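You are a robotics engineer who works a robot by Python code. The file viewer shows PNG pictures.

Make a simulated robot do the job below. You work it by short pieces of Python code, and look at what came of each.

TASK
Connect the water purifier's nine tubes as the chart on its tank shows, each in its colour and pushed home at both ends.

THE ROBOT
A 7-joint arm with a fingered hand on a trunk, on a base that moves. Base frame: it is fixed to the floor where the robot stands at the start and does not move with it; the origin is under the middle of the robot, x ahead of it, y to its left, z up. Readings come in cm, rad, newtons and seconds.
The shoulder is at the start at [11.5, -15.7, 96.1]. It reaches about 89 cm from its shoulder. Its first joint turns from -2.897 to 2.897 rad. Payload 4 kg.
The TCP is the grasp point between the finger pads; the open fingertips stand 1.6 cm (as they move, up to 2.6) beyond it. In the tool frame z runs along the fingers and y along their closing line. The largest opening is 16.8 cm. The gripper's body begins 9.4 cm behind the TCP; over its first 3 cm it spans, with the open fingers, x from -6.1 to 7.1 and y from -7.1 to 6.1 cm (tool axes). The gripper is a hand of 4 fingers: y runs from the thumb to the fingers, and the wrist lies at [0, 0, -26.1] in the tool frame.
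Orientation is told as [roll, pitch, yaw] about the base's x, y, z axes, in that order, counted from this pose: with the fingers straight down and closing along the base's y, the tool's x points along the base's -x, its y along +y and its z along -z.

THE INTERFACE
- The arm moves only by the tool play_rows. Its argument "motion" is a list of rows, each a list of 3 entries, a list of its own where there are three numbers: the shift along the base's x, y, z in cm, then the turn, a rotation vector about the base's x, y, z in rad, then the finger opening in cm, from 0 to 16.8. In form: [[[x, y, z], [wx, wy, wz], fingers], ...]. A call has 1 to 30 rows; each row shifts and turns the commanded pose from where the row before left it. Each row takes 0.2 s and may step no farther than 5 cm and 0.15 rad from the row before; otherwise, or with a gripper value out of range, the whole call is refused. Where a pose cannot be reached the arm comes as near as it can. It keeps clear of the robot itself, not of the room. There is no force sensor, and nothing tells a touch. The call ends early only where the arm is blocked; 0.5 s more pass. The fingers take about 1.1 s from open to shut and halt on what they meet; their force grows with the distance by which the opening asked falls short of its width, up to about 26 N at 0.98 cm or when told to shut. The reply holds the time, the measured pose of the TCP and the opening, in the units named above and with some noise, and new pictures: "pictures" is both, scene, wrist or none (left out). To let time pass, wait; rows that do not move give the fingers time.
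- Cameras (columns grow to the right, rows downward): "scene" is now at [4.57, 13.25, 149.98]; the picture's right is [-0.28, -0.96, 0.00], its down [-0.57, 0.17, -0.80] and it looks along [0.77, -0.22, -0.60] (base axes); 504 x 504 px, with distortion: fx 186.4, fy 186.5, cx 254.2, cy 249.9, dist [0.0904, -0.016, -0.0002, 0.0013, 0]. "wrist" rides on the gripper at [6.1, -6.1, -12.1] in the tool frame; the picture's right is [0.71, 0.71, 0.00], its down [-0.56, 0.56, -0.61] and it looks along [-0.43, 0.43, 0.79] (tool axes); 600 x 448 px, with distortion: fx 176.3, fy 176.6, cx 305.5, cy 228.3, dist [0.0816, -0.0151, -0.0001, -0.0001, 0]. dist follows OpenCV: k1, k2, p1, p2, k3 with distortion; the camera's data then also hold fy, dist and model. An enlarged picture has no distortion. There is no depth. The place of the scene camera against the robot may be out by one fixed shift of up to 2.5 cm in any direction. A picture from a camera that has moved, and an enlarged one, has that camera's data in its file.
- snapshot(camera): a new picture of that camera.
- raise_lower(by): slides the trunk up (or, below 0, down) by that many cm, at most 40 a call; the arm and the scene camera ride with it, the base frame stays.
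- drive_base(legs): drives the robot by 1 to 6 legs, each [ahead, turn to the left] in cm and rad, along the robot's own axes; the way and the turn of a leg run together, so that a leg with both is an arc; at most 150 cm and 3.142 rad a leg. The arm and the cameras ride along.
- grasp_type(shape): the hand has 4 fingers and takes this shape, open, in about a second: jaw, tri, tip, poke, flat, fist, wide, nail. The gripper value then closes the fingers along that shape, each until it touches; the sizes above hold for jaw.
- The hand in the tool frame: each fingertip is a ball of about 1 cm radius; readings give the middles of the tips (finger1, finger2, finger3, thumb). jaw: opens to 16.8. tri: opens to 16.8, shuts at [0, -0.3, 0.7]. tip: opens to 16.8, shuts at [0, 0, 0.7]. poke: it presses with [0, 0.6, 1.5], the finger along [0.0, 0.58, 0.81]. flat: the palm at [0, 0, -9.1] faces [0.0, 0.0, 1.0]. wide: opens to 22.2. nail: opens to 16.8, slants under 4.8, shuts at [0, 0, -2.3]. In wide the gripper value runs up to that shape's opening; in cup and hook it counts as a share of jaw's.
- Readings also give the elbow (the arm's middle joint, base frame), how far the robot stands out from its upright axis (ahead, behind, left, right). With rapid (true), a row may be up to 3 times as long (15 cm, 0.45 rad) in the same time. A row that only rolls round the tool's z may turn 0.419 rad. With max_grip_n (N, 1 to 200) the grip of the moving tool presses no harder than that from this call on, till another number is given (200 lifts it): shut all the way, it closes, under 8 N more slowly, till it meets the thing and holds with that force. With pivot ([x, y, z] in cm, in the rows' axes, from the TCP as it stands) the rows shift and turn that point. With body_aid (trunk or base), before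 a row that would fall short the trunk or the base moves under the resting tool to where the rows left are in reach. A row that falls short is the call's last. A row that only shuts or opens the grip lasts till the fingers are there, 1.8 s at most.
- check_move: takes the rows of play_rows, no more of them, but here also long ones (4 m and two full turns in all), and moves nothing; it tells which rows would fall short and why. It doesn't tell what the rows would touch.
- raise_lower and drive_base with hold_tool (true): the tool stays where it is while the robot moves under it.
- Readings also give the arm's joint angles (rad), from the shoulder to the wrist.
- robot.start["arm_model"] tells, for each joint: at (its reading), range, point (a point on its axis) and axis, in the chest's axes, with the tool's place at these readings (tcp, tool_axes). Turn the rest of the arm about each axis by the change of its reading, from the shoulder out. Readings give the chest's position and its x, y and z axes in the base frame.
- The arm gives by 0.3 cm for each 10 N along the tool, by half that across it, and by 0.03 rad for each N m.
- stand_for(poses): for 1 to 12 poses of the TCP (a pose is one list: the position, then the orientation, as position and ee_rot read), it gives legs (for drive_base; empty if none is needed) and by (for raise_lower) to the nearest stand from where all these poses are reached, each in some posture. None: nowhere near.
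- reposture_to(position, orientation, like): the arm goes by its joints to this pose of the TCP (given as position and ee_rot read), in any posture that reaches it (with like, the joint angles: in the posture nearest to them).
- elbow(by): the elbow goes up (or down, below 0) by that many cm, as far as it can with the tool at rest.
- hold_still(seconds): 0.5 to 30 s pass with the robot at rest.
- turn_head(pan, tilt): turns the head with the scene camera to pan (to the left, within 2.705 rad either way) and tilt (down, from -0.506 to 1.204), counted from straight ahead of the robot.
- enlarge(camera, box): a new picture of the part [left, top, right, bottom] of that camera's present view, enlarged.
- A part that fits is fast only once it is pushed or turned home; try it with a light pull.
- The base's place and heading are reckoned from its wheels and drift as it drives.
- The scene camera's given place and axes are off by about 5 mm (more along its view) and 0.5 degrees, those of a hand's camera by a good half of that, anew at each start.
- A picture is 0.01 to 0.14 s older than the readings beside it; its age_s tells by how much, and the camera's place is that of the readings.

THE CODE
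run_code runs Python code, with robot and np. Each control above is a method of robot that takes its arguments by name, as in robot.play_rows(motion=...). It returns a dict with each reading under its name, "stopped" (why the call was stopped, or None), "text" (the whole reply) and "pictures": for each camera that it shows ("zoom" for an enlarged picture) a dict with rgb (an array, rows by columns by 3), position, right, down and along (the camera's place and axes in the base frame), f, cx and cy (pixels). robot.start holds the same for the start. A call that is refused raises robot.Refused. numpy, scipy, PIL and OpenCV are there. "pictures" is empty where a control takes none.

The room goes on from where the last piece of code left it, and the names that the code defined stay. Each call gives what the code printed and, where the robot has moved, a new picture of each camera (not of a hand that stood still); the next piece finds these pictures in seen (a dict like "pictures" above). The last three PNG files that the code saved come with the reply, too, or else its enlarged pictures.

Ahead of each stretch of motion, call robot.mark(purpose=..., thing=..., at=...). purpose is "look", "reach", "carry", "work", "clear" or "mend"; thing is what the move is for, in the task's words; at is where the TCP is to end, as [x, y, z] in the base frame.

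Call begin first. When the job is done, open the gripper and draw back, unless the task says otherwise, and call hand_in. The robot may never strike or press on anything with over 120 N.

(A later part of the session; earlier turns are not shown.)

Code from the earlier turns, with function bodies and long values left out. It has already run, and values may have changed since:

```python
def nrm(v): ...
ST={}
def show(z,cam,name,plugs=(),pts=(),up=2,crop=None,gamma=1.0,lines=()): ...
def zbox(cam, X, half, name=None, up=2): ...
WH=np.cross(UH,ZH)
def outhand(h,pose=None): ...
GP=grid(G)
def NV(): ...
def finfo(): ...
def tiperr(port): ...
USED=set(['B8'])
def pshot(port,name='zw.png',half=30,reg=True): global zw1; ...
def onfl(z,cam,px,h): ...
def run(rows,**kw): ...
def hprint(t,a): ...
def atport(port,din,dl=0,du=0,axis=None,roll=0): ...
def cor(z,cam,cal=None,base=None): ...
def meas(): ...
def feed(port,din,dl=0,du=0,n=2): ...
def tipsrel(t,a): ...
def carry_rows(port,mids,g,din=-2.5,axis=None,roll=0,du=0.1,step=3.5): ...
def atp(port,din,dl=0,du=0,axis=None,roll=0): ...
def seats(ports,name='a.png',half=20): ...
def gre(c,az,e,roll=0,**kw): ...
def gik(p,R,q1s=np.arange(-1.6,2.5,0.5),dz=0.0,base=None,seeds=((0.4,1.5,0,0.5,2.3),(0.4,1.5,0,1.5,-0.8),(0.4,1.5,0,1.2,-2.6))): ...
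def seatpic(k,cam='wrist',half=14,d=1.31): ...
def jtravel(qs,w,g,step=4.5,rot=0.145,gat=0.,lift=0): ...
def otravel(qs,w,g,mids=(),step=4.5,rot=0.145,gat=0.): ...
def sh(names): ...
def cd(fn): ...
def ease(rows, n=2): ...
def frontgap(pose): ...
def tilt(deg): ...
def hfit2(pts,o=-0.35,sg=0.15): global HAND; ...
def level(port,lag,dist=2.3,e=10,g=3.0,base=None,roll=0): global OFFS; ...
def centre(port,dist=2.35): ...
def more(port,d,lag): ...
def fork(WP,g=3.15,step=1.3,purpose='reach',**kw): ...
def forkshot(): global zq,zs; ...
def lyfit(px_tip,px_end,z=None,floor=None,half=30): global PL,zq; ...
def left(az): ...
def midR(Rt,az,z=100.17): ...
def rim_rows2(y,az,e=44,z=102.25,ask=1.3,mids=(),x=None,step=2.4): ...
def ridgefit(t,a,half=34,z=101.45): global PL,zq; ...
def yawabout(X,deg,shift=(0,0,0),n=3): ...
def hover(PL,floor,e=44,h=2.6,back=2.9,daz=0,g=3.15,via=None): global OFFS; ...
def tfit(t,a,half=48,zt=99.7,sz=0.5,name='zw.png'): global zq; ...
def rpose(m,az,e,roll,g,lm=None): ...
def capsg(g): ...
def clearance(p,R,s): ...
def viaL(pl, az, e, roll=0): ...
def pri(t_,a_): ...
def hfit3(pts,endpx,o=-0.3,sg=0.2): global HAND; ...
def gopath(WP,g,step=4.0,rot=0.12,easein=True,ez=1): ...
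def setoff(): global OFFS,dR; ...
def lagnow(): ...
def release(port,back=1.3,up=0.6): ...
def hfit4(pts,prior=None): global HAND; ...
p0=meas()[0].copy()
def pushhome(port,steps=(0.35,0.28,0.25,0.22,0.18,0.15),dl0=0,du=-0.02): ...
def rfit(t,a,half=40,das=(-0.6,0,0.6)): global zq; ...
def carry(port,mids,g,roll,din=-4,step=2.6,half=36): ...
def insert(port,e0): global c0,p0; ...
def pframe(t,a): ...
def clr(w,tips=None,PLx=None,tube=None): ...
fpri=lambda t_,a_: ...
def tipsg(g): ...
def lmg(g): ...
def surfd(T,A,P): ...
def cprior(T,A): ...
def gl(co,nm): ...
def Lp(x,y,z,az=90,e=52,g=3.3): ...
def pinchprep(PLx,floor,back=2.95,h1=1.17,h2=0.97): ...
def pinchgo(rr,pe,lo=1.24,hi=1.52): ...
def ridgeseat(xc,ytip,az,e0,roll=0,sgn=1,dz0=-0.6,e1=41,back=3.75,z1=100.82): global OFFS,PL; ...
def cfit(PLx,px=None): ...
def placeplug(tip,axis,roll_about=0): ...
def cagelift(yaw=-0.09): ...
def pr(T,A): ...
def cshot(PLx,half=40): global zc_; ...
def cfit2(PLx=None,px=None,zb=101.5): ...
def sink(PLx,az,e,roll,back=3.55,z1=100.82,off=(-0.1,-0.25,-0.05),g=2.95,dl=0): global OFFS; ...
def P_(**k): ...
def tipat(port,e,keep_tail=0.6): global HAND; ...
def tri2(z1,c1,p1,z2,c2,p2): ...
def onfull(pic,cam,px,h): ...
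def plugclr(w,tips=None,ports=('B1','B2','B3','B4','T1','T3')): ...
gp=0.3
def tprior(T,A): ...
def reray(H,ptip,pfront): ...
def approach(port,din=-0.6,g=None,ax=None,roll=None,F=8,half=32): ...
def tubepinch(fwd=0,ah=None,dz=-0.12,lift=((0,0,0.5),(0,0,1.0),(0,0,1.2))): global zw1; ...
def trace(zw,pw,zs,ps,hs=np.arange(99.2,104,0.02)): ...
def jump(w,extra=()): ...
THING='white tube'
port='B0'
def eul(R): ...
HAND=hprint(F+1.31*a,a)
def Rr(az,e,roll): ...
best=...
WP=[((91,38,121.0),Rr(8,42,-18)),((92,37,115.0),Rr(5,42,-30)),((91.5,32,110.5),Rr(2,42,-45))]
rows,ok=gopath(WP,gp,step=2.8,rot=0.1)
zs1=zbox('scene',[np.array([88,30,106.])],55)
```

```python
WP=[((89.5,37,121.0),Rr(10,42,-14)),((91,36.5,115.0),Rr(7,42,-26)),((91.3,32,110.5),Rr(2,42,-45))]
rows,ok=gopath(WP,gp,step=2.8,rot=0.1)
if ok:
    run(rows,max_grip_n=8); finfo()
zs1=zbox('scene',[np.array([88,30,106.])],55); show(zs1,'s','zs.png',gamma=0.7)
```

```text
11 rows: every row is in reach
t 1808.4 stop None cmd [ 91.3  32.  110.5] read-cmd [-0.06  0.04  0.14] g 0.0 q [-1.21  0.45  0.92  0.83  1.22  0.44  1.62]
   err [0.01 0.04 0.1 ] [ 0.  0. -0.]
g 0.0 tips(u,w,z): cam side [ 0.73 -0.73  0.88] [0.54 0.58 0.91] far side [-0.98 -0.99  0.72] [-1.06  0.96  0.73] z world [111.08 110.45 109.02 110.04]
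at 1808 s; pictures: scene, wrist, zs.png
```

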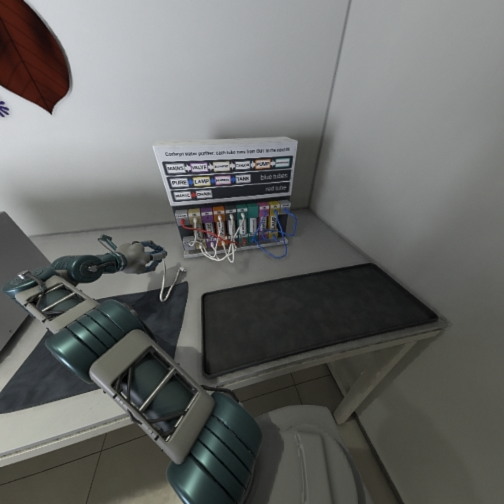

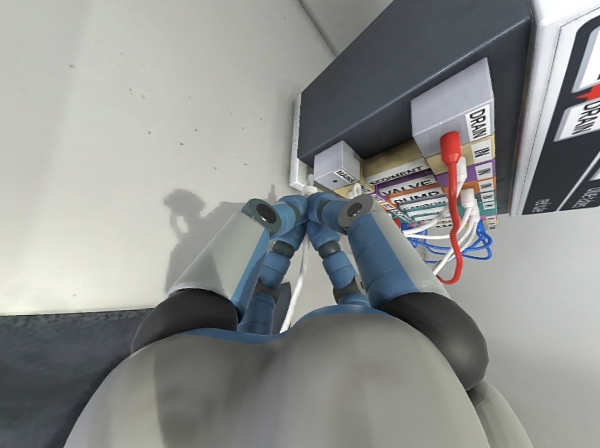

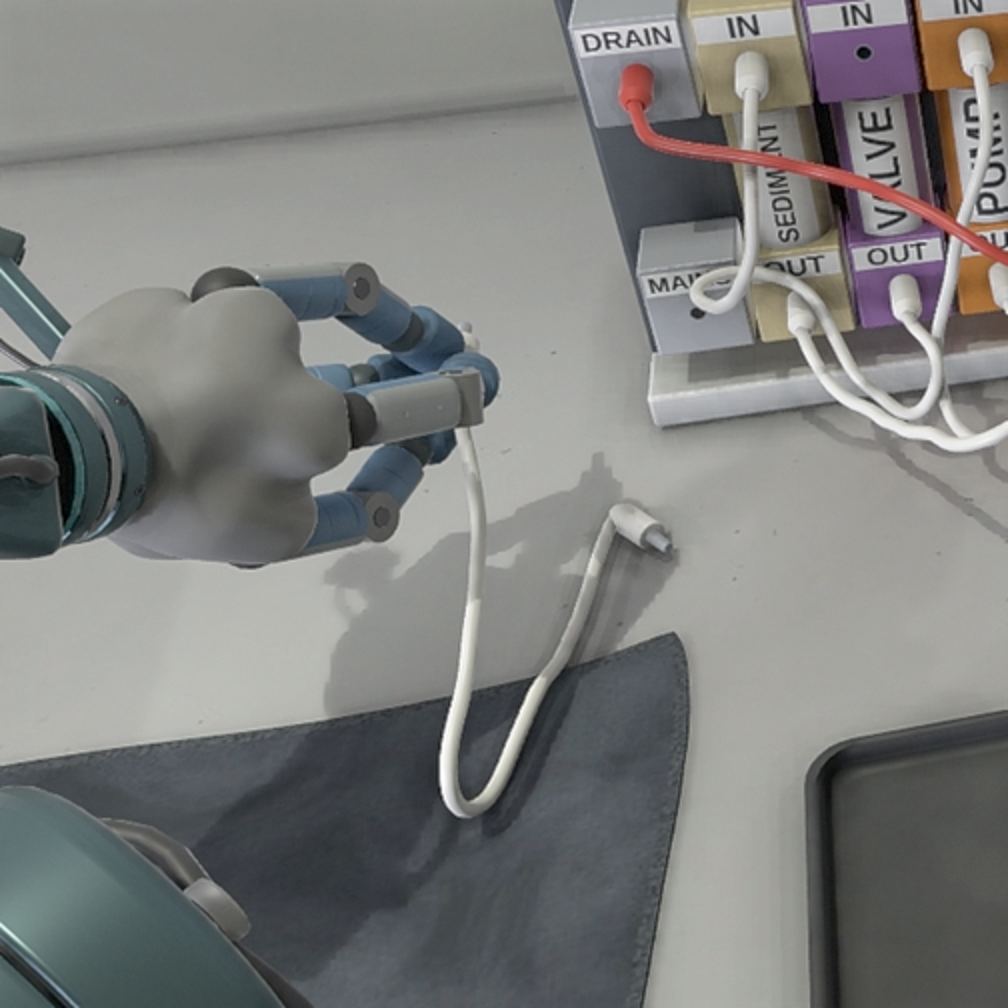

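```python
print(onfl(zs1,'s',[(615,512,99.8),(668,548,99.8),(467,812,100.5),(655,425,99.12)],0).round(1))
ROLL=-56
w=atport(port,-4.3,4.5,0.6,tilt(1.5),-52)
rows,ok=gopath([(w[0],w[1])],gp,step=2.0,rot=0.08)
if ok:
    run(rows,max_grip_n=8); finfo()
zs1=zbox('scene',[np.array([88,24,106.])],45); show(zs1,'s','zs.png',gamma=0.7)
zw1=zbox('wrist',[outhand(HAND)[0]],60); show(zw1,'w','zw.png',[outhand(HAND)],pts=[GP[port]],gamma=0.6)
```

```text
[[ 93.8  26.7  99.8]
 [ 90.5  24.2  99.8]
 [ 76.1  31.6 100.5]
 [101.2  25.1  99.1]]
6 rows: every row is in reach
t 1810.0 stop None cmd [ 91.13  27.53 107.65] read-cmd [-0.03 -0.16  0.01] g 0.0 q [-1.32  0.65  0.88  1.06  1.12  0.32  1.73]
   err [ 0.02 -0.2  -0.05] [ 0. -0.  0.]
g 0.0 tips(u,w,z): cam side [ 0.73 -0.73  0.88] [0.54 0.47 0.9 ] far side [-0.95 -1.    0.66] [-0.88  0.95  0.7 ] z world [108.11 107.59 106.15 107.1 ]
at 1811 s; pictures: scene, wrist, zs.png, zw.png
```

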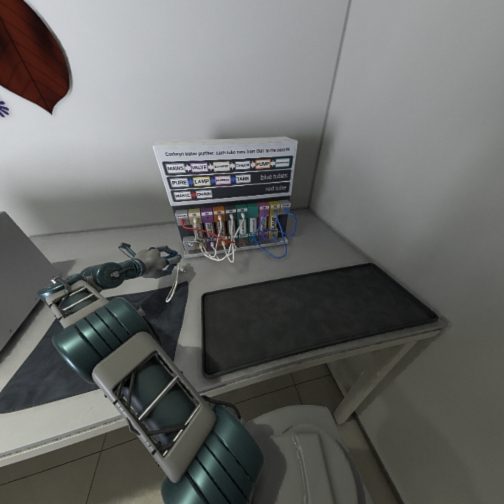

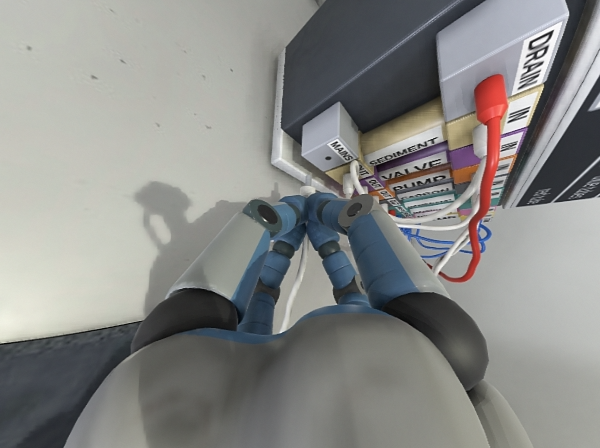

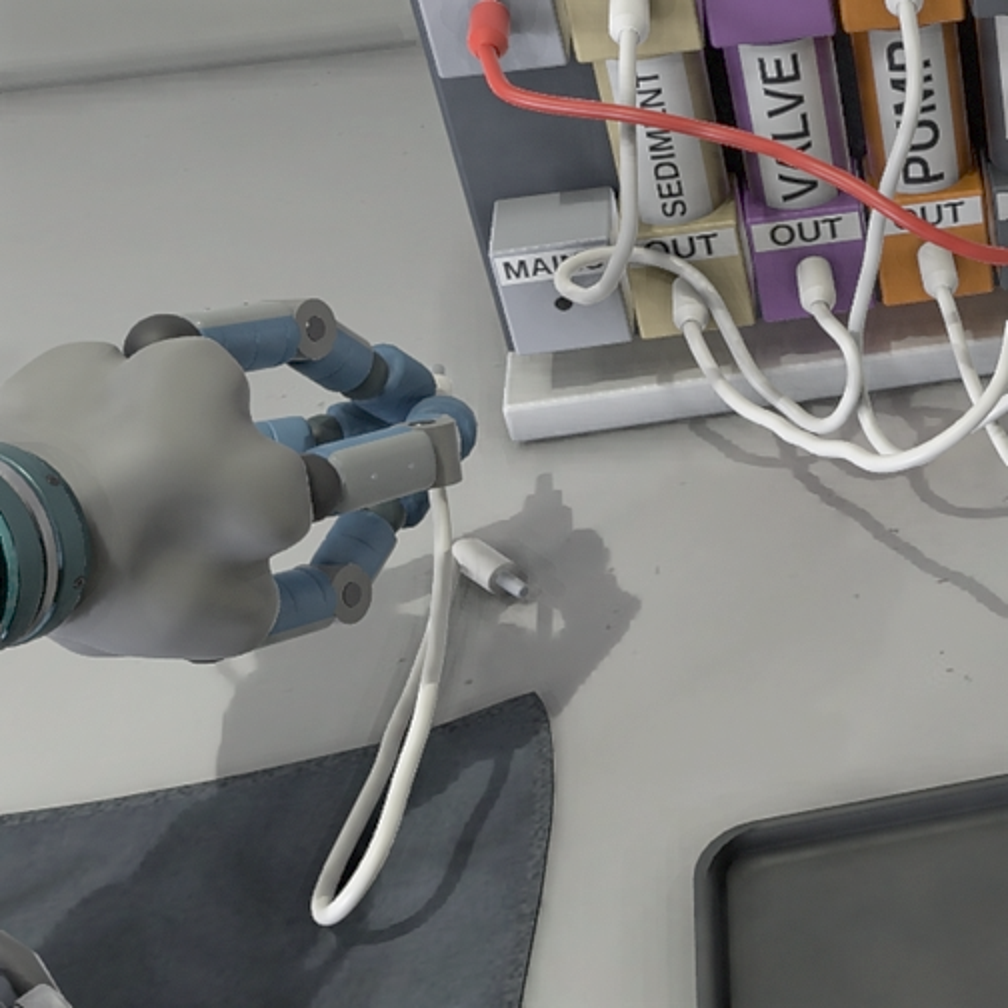

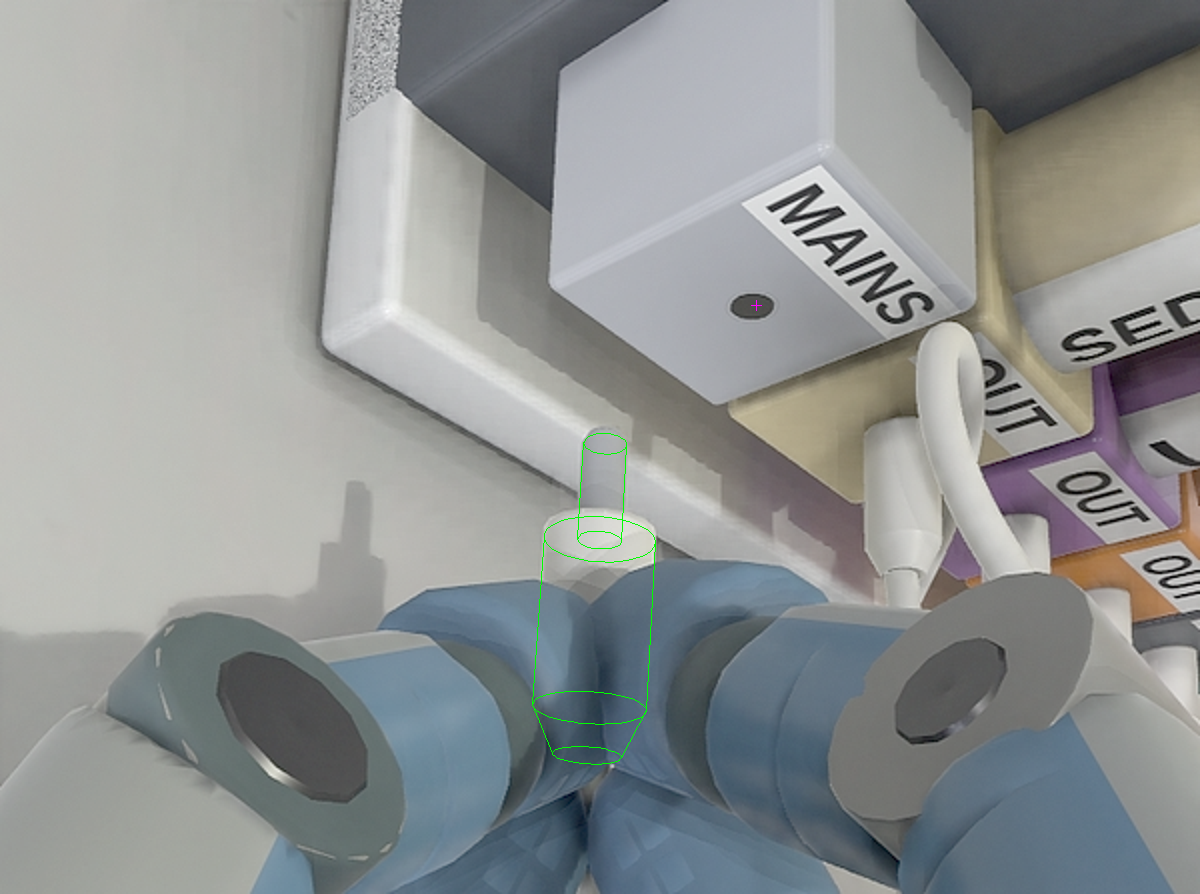

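```python
w=atport(port,-3.0,0,0.05,tilt(1.5),ROLL); wm=atport(port,-3.8,1.5,0.15,tilt(1.5),-55)
rows,ok=gopath([(wm[0],wm[1]),(w[0],w[1])],gp,step=1.6,rot=0.08)
if ok:
    robot.mark(purpose='carry',thing=THING,at=w[0].tolist()); run(rows,max_grip_n=8); finfo()
e=pshot(port,half=45)
zs1=zbox('scene',[np.array([90,22,106.])],40); show(zs1,'s','zs.png',gamma=0.7)
```

```text
6 rows: every row is in reach
t 1814.9 stop None cmd [ 92.26  23.06 107.02] read-cmd [-0.03  0.07  0.06] g 0.0 q [-1.33  0.74  0.85  1.17  1.07  0.24  1.72]
   err [0.04 0.11 0.11] [0. 0. 0.]
g 0.0 tips(u,w,z): cam side [ 0.73 -0.73  0.88] [0.54 0.47 0.9 ] far side [-0.95 -1.    0.66] [-0.88  0.95  0.7 ] z world [107.67 107.24 105.7  106.62]
reg ['B0'] [-0.15 -0.13  0.01] sd [0.09 0.1  0.08] rms 0.87
tip-port [-3.26 -0.1   0.18]
at 1817 s; pictures: scene, wrist, zw.png, zs.png
```

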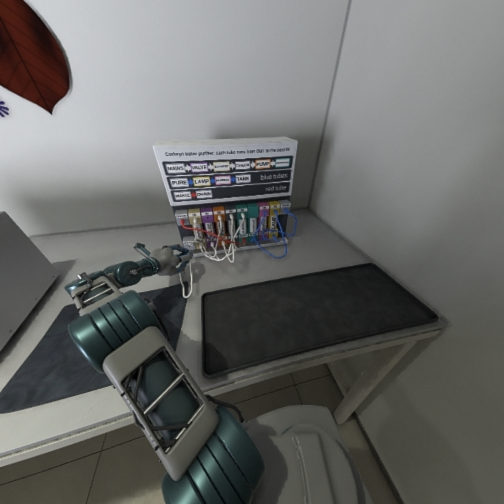

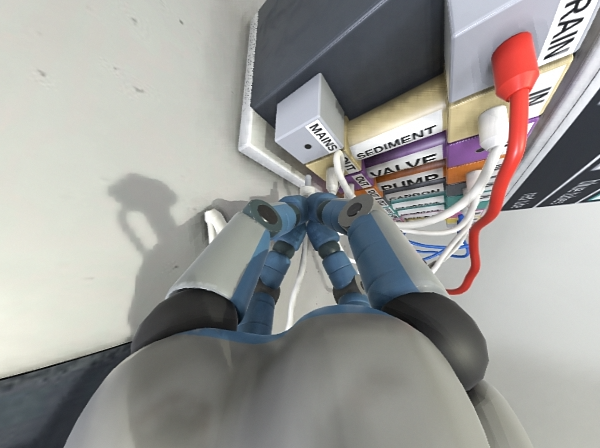

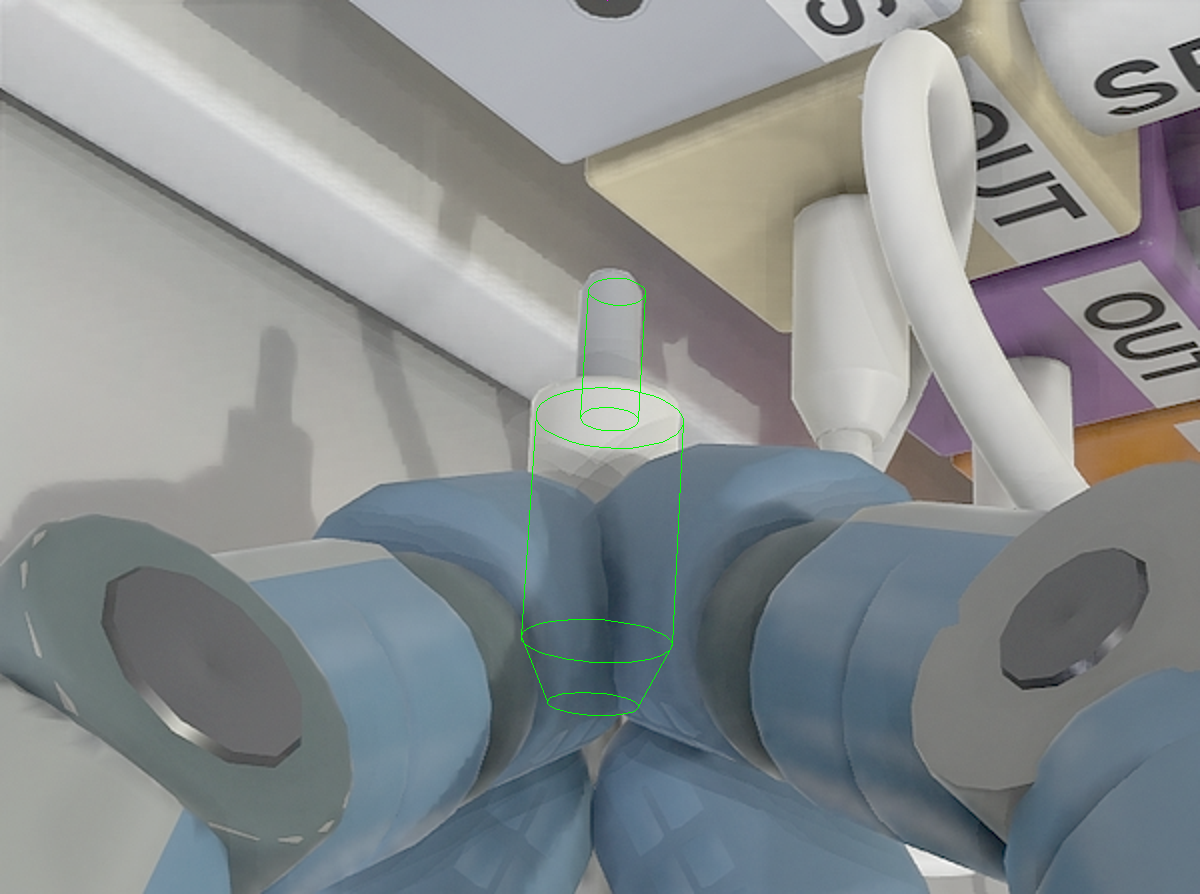

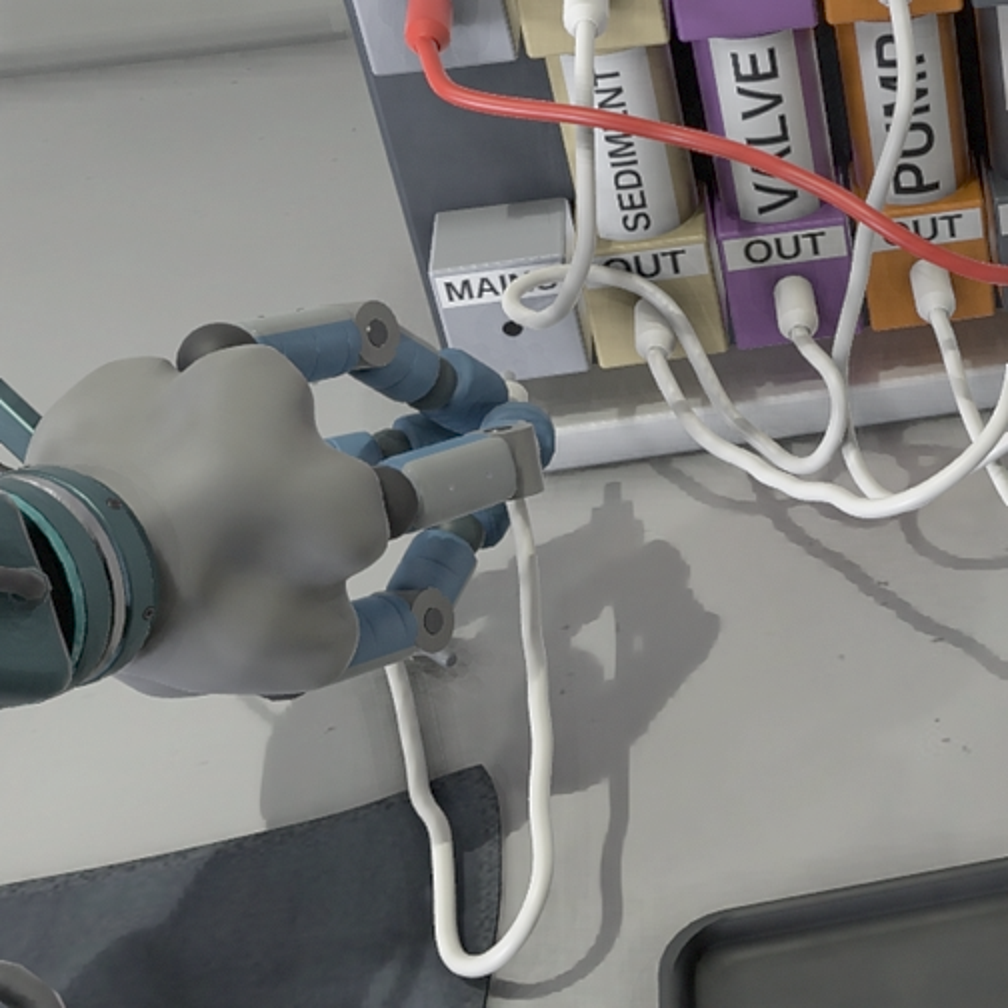

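```python
T,F,Hh=reray(HAND,(611,283),(606,408)); o=np.array(cor(zw1,'w')['position'])
T=T+nrm(o-T)*0.12; F=F+nrm(o-F)*0.1
a=nrm(0.5*nrm(F-Hh)+0.5*nrm(T-F)); HAND=hprint(F+1.31*a,a)
setoff(); e=approach(port,-0.7,ax=tilt(1))
```

```text
back 5.01 left 0.25 up 0.22 tip uwz [ 2.22 -0.21  4.6 ] theta 42.6 lat -2.4
9 rows: every row is in reach
t 1820.5 stop None cmd [ 94.82  23.08 106.85] read-cmd [-0.05  0.11  0.02] g 0.0 q [-1.19  0.58  0.96  0.98  1.15  0.29  1.63]
   err [-0.03  0.04  0.08] [-0. -0.  0.]
g 0.0 tips(u,w,z): cam side [ 0.73 -0.73  0.88] [0.54 0.47 0.9 ] far side [-0.95 -1.    0.66] [-0.88  0.95  0.7 ] z world [107.48 107.08 105.52 106.42]
reg ['B0'] [-0.06 -0.08  0.05] sd [0.06 0.1  0.07] rms 0.49
tip-port [-0.7  -0.03  0.05]
at 1822 s; pictures: scene, wrist, zw.png
```

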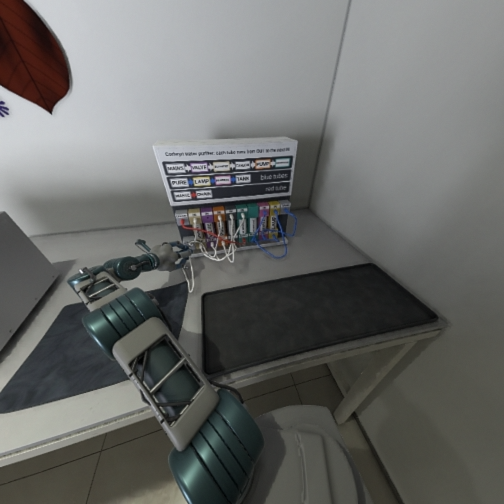

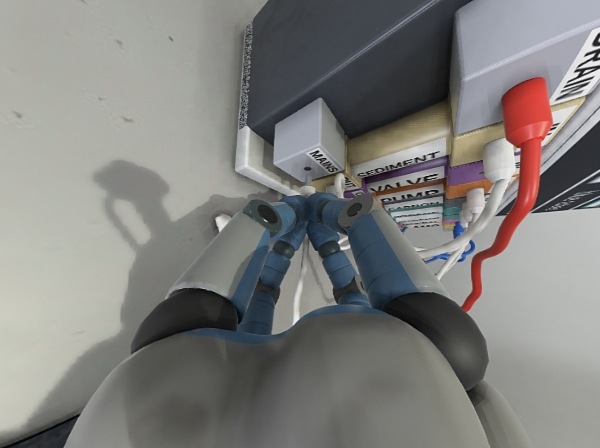

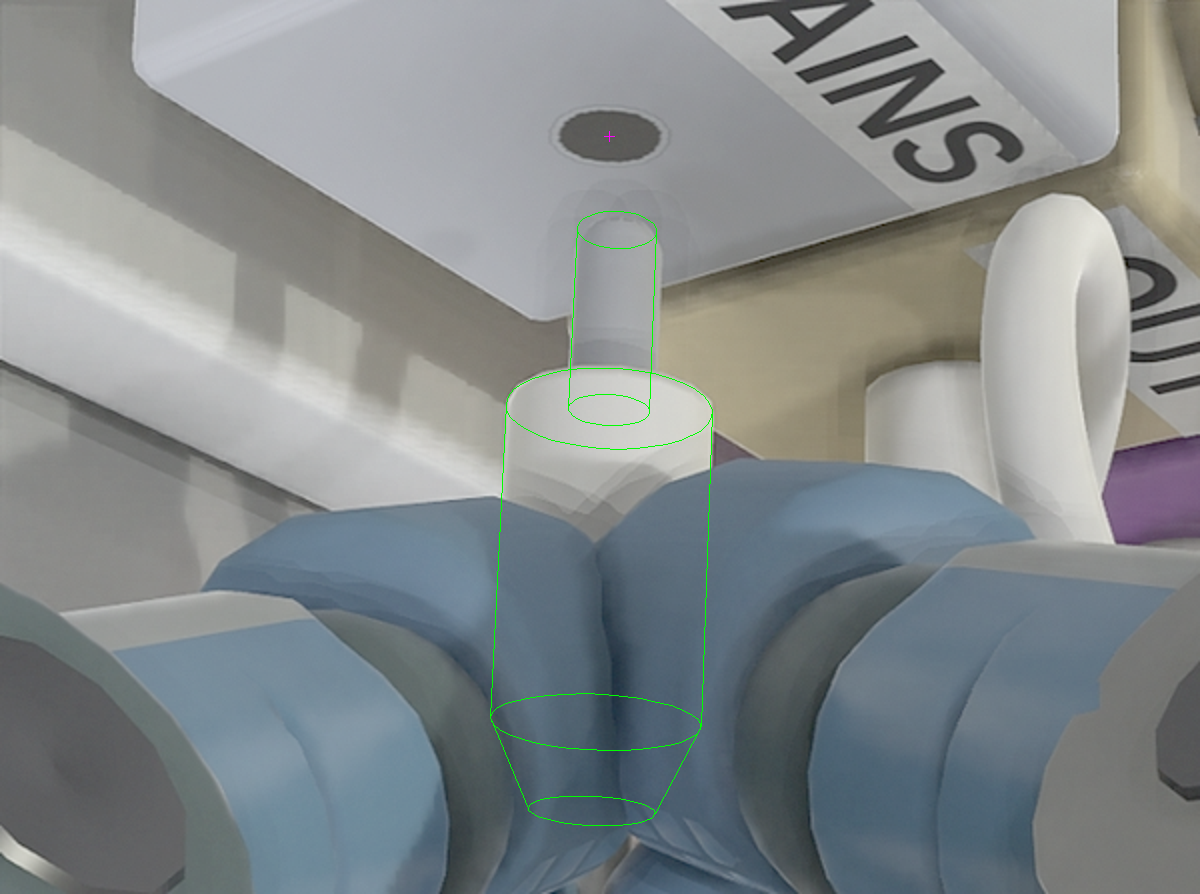

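```python
T,F,Hh=reray(HAND,(619,231),(610,407)); a=nrm(0.5*nrm(F-Hh)+0.5*nrm(T-F)); HAND=hprint(F+1.31*a,a)
ok=insert(port,tiperr(port)); print(ok); finfo()
if ok: pshot(port,half=28,reg=False)
```

```text
back 5.03 left 0.25 up 0.22 tip uwz [ 2.23 -0.22  4.61] theta 42.4 lat -2.7
reg: no holes
tip [ 0.07  0.06 -0.12] lag [0.07 0.01 0.02] g 0.0
   cmd 0.58 adv 0.75
reg: no holes
tip [ 0.37  0.18 -0.11] lag [-0.03  0.17 -0.02] g 0.0
   cmd 0.98 adv 1.05
reg: no holes
tip [ 0.67 -0.06 -0.08] lag [-0.16 -0.06  0.05] g 0.0
   cmd 1.40 adv 1.35
True
g 0.0 tips(u,w,z): cam side [ 0.73 -0.73  0.88] [0.54 0.47 0.9 ] far side [-0.95 -1.    0.66] [-0.88  0.95  0.7 ] z world [107.37 106.98 105.42 106.31]
tip-port [ 0.67 -0.05 -0.08]
at 1832 s; pictures: scene, wrist, zw.png
```

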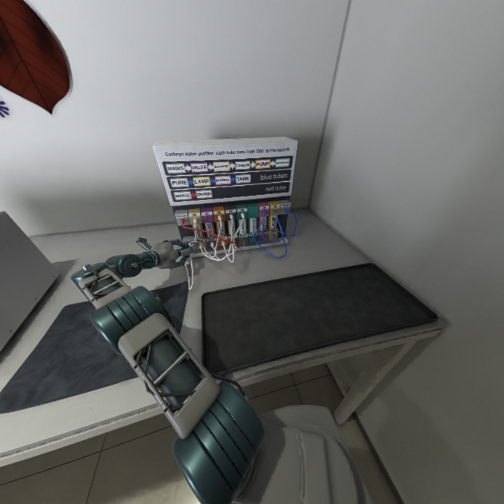

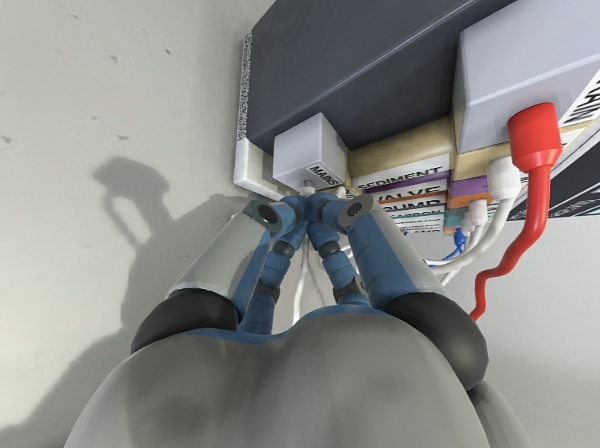

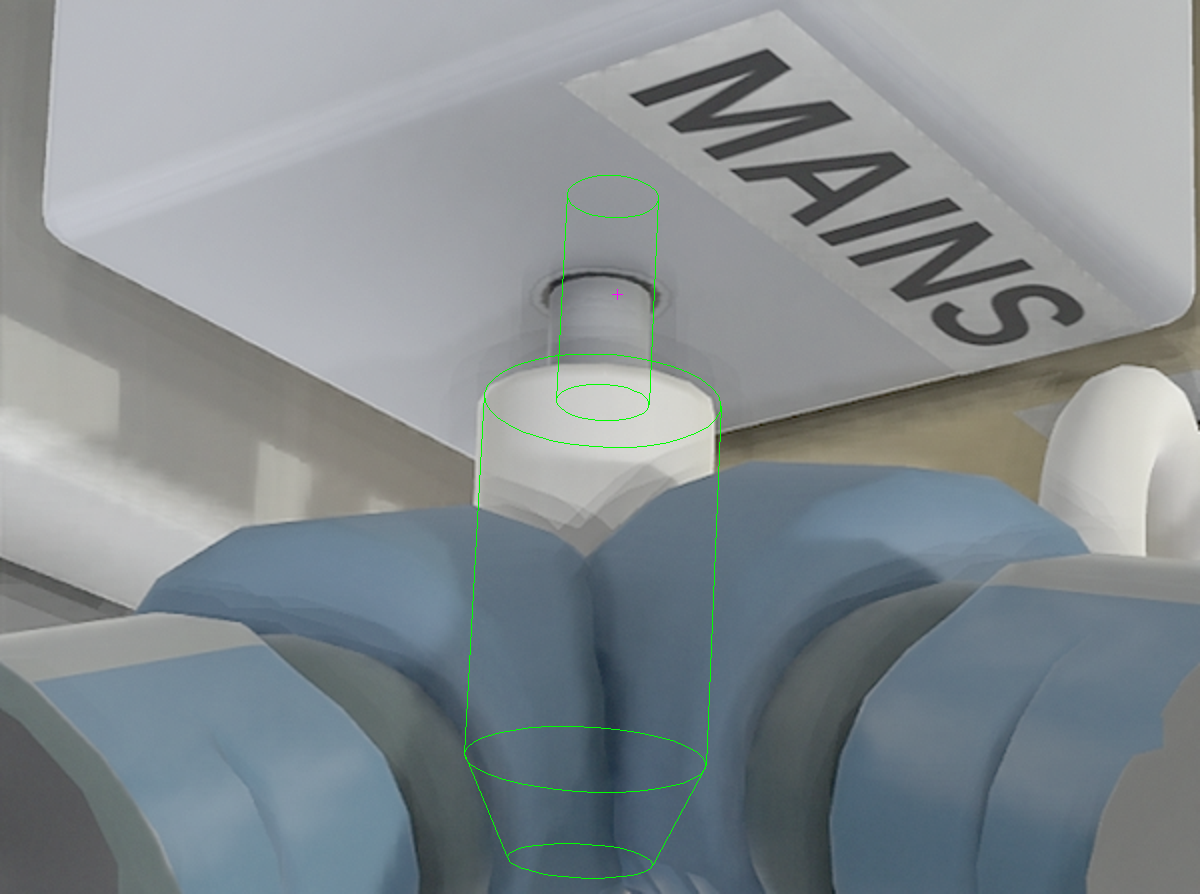

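```python
prev=(meas()[0]-p0)@NV(); click=False
for d in (0.3,0.28,0.25,0.22,0.2,0.17,0.15):
    e_=feed(port,d,-0.025,-0.015,n=1); f=np.array(ST['fingertips']); wl=(abs(f[1]@WH)+abs(f[2]@WH))/2; adv=(meas()[0]-p0)@NV(); print('   wl %.2f lag %.2f'%(wl,lagnow()))
    if adv-prev>d+0.1 and e_[0]>1.3: click=True; break
    if wl<0.84 or lagnow()>0.85: break
    prev=adv
print(click); finfo(); pshot(port,half=28,reg=False)
```

```text
reg: no holes
tip [ 0.89  0.06 -0.14] lag [-0.23  0.09  0.01] g 0.0
   cmd 1.70 adv 1.57
   wl 0.97 lag 0.12
reg: no holes
tip [ 1.15  0.03 -0.04] lag [-0.25  0.09  0.13] g 0.0
   cmd 1.98 adv 1.83
   wl 0.97 lag 0.15
reg: no holes
tip [ 1.1  -0.06 -0.06] lag [-0.54  0.05  0.13] g 0.0
   cmd 2.23 adv 1.79
   wl 0.97 lag 0.44
reg: no holes
tip [ 1.22  0.05 -0.23] lag [-0.63  0.19 -0.01] g 0.0
   cmd 2.45 adv 1.91
   wl 0.96 lag 0.54
reg: no holes
tip [ 1.71  0.03 -0.1 ] lag [-0.35  0.17  0.12] g 0.0
   cmd 2.65 adv 2.40
   wl 0.96 lag 0.25
True
g 0.0 tips(u,w,z): cam side [ 0.73 -0.73  0.88] [0.61 0.54 0.88] far side [-1.02 -0.95  0.73] [-0.94  0.97  0.69] z world [107.37 106.88 105.37 106.29]
tip-port [ 1.71  0.03 -0.1 ]
at 1839 s; pictures: scene, wrist, zw.png
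```

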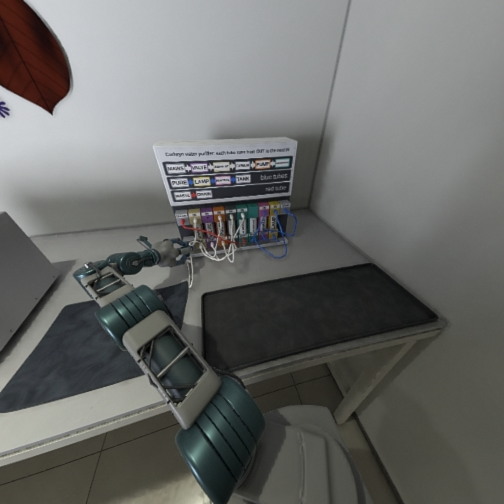

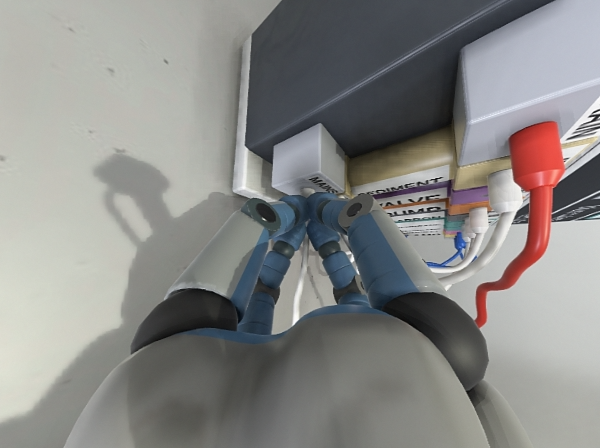

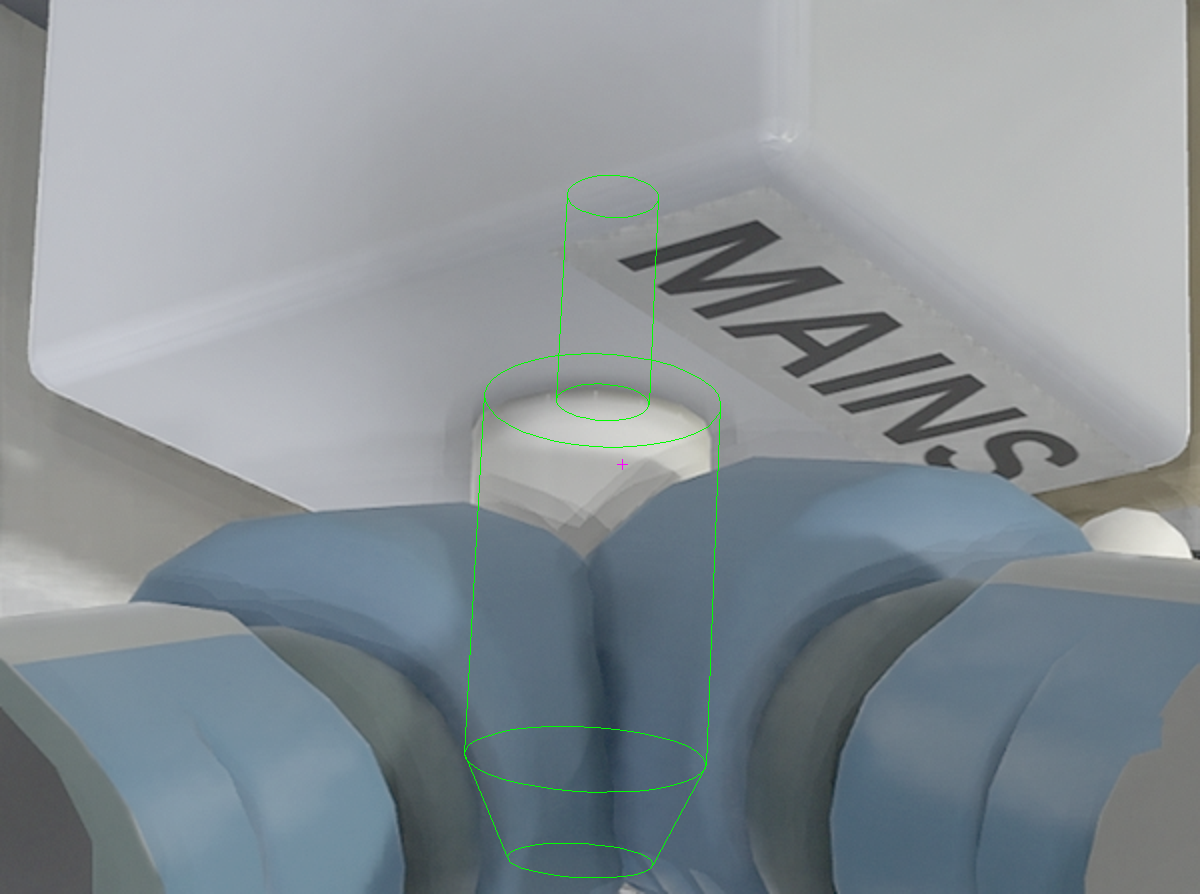

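```python
e_=feed(port,0.22,-0.03,0,n=1); e_=feed(port,0.12,0,0,n=1); lg=lagnow(); print(lg)
USED.add(port)
robot.mark(purpose='clear',thing=THING,at=[88,31,111])
upv=np.array([0,np.sin(np.radians(56)),np.cos(np.radians(56))])
rows=[[(-NV()*(lg-0.1)).tolist(),[0,0,0],gp],[(-NV()*0.1).tolist(),[0,0,0],2.4],[(-NV()*0.6+upv*0.9).tolist(),[0,0,0],2.4],[(-NV()*1.2+upv*2.0).tolist(),[0,0,0],2.4]]
run(rows,max_grip_n=8); finfo()
zw0=zbox('wrist',[GP[port]-NV()*2],45); show(zw0,'w','zw0.png',[(GP[port]+NV()*1.31,NV())],gamma=0.6)
WP=[((92,29,110.5),Rr(0,44,-42)),((88,31.5,111.0),Rr(0,48,-12))]
rows,ok=gopath(WP,2.4,step=3.0,rot=0.13)
if ok: run(rows)
zw1=zbox('wrist',[np.array([92,27,100.])],80); show(zw1,'w','zw.png',gamma=0.7)
zs1=zbox('scene',[np.array([88,24,104.])],40); show(zs1,'s','zs.png',gamma=0.7)
```

```text
reg: no holes
tip [ 1.74  0.04 -0.08] lag [-0.54  0.22  0.14] g 0.0
   cmd 2.87 adv 2.43
reg: no holes
tip [ 1.75  0.12 -0.07] lag [-0.65  0.31  0.15] g 0.0
   cmd 2.99 adv 2.43
0.5546896062959115
t 1842.5 stop None cmd [ 95.45  25.31 108.33] read-cmd [ 0.   -0.06  0.16] g 2.48 q [-1.07  0.38  1.02  0.79  1.26  0.35  1.52]
   err [ 0.05 -0.    0.08] [-0.  0.  0.]
g 2.48 tips(u,w,z): cam side [ 1.51 -1.42  0.66] [1.62 1.49 0.75] far side [-1.54 -1.53  0.55] [-1.56  1.51  0.6 ] z world [109.93 108.78 106.29 107.58]
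9 rows: every row is in reach
t 1844.7 stop None cmd [ 88.   31.5 111. ] read-cmd [-0.12  0.01  0.05] g 2.48 q [-1.49  0.98  0.64  1.03  0.68  0.73  2.15]
   err [ 0.01 -0.04  0.06] [0. 0. 0.]
at 1845 s; pictures: scene, wrist, zw0.png, zw.png, zs.png
```

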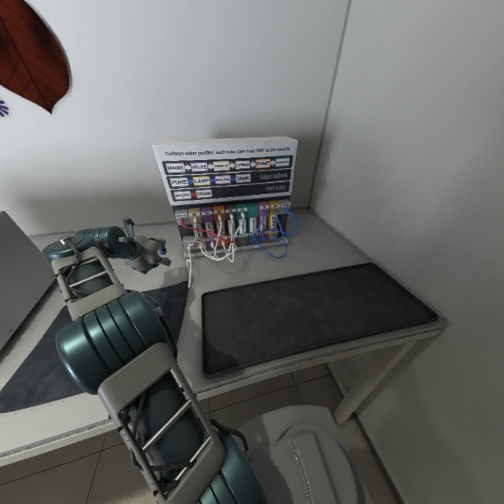

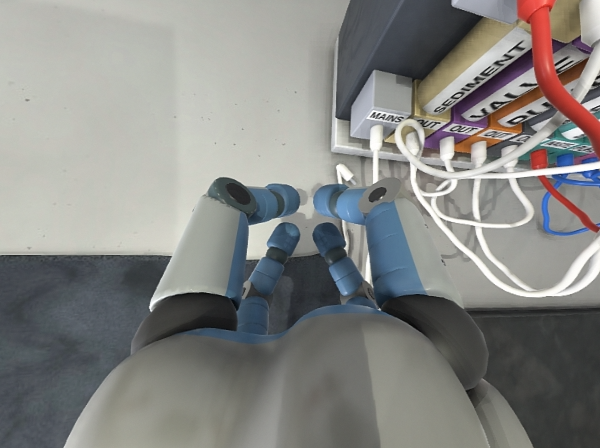

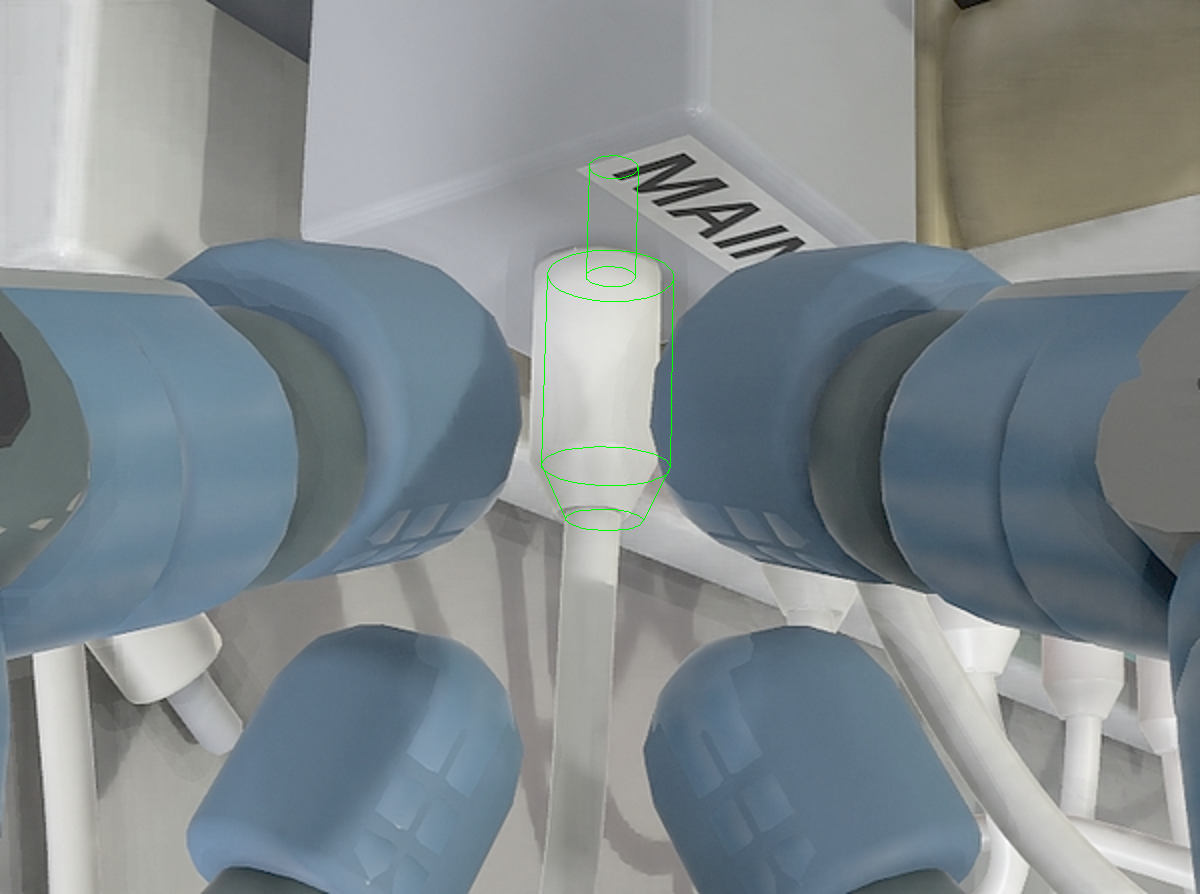

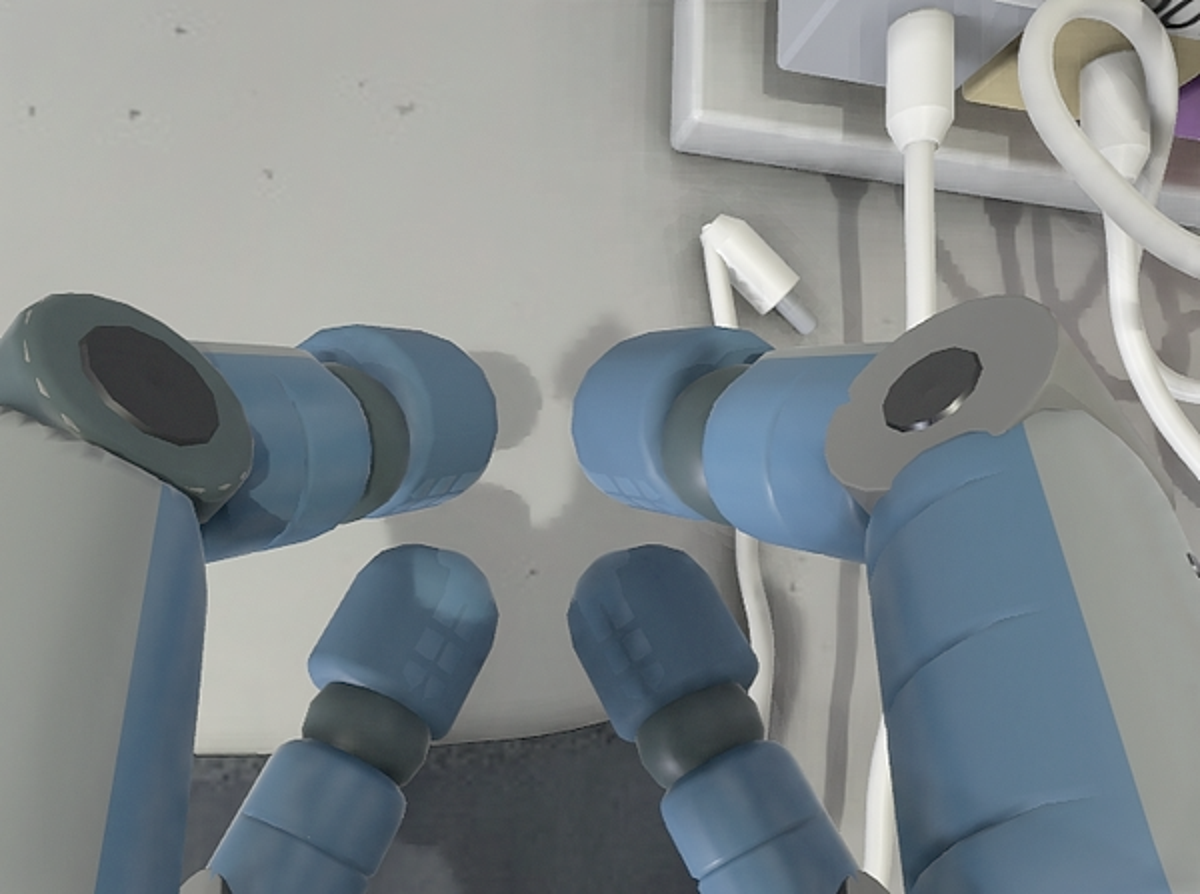

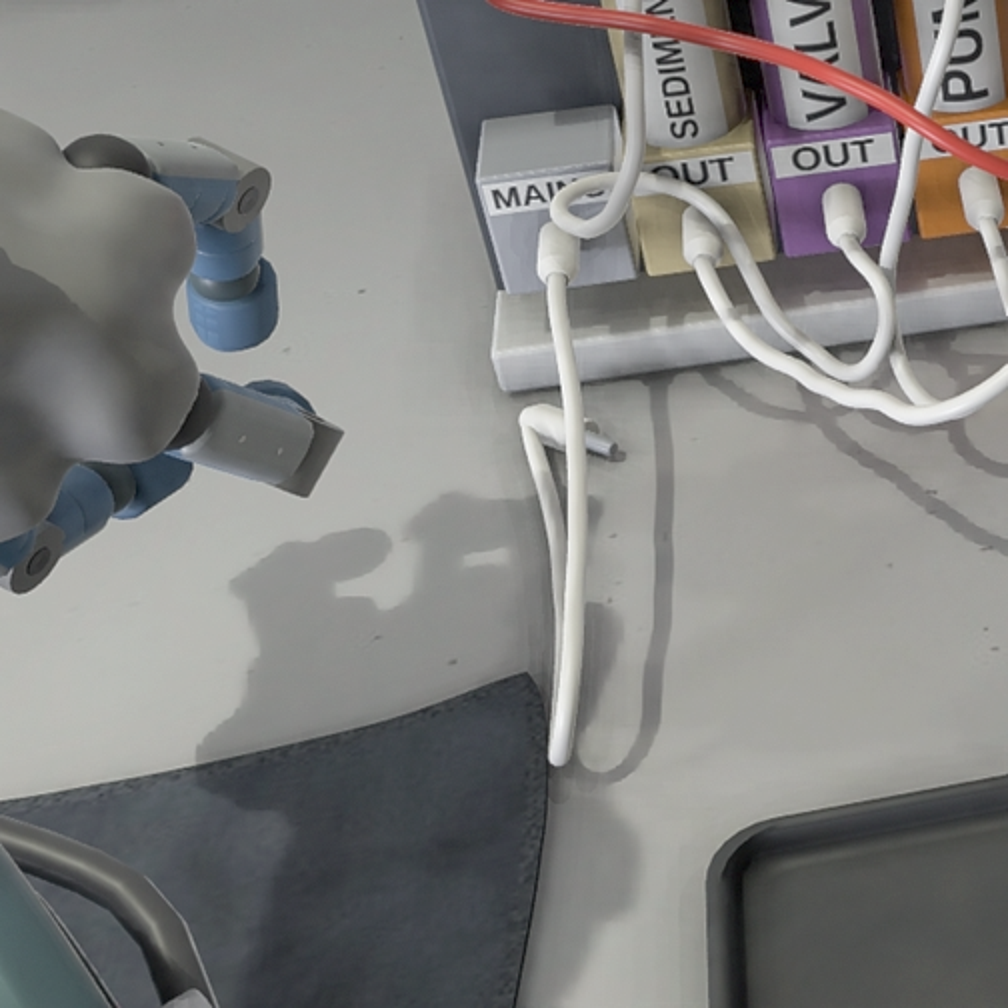

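```python
hs=np.arange(99.3,108,0.03)
FS=onfl(zw1,'w',[(712,232,99.85),(810,330,99.7),(725,320,99.65),(748,560,99.45),(762,690,99.45)],0); print(FS.round(2))
print(onfl(zs1,'s',[(528,418,99.85),(615,450,99.7),(540,480,99.6),(557,560,99.45),(558,650,99.45)],0).round(2))
SS=trace(zw1,[(920,150),(920,230),(922,320),(880,760),(878,860)],zs1,[(556,280),(562,340),(573,410),(577,500),(573,620),(565,720),(560,765)],hs)
```

```text
[[98.15 23.97 99.85]
 [95.63 20.98 99.7 ]
 [95.75 23.53 99.65]
 [89.05 22.84 99.45]
 [85.46 22.48 99.45]]
[[98.18 23.97 99.85]
 [95.63 20.95 99.7 ]
 [94.78 23.59 99.6 ]
 [90.48 23.04 99.45]
 [85.99 23.02 99.45]]
(920, 150) [ 97.56  21.69 106.2 ] 1.7
(920, 230) [ 95.81  21.64 106.05] 0.3
(922, 320) [ 93.84  21.53 105.87] 0.2
(880, 760) [ 83.99  21.62 103.92] 0.3
(878, 860) [ 81.7   21.73 103.92] 0.4
at 1845 s; pictures: none, as the robot has not moved
```

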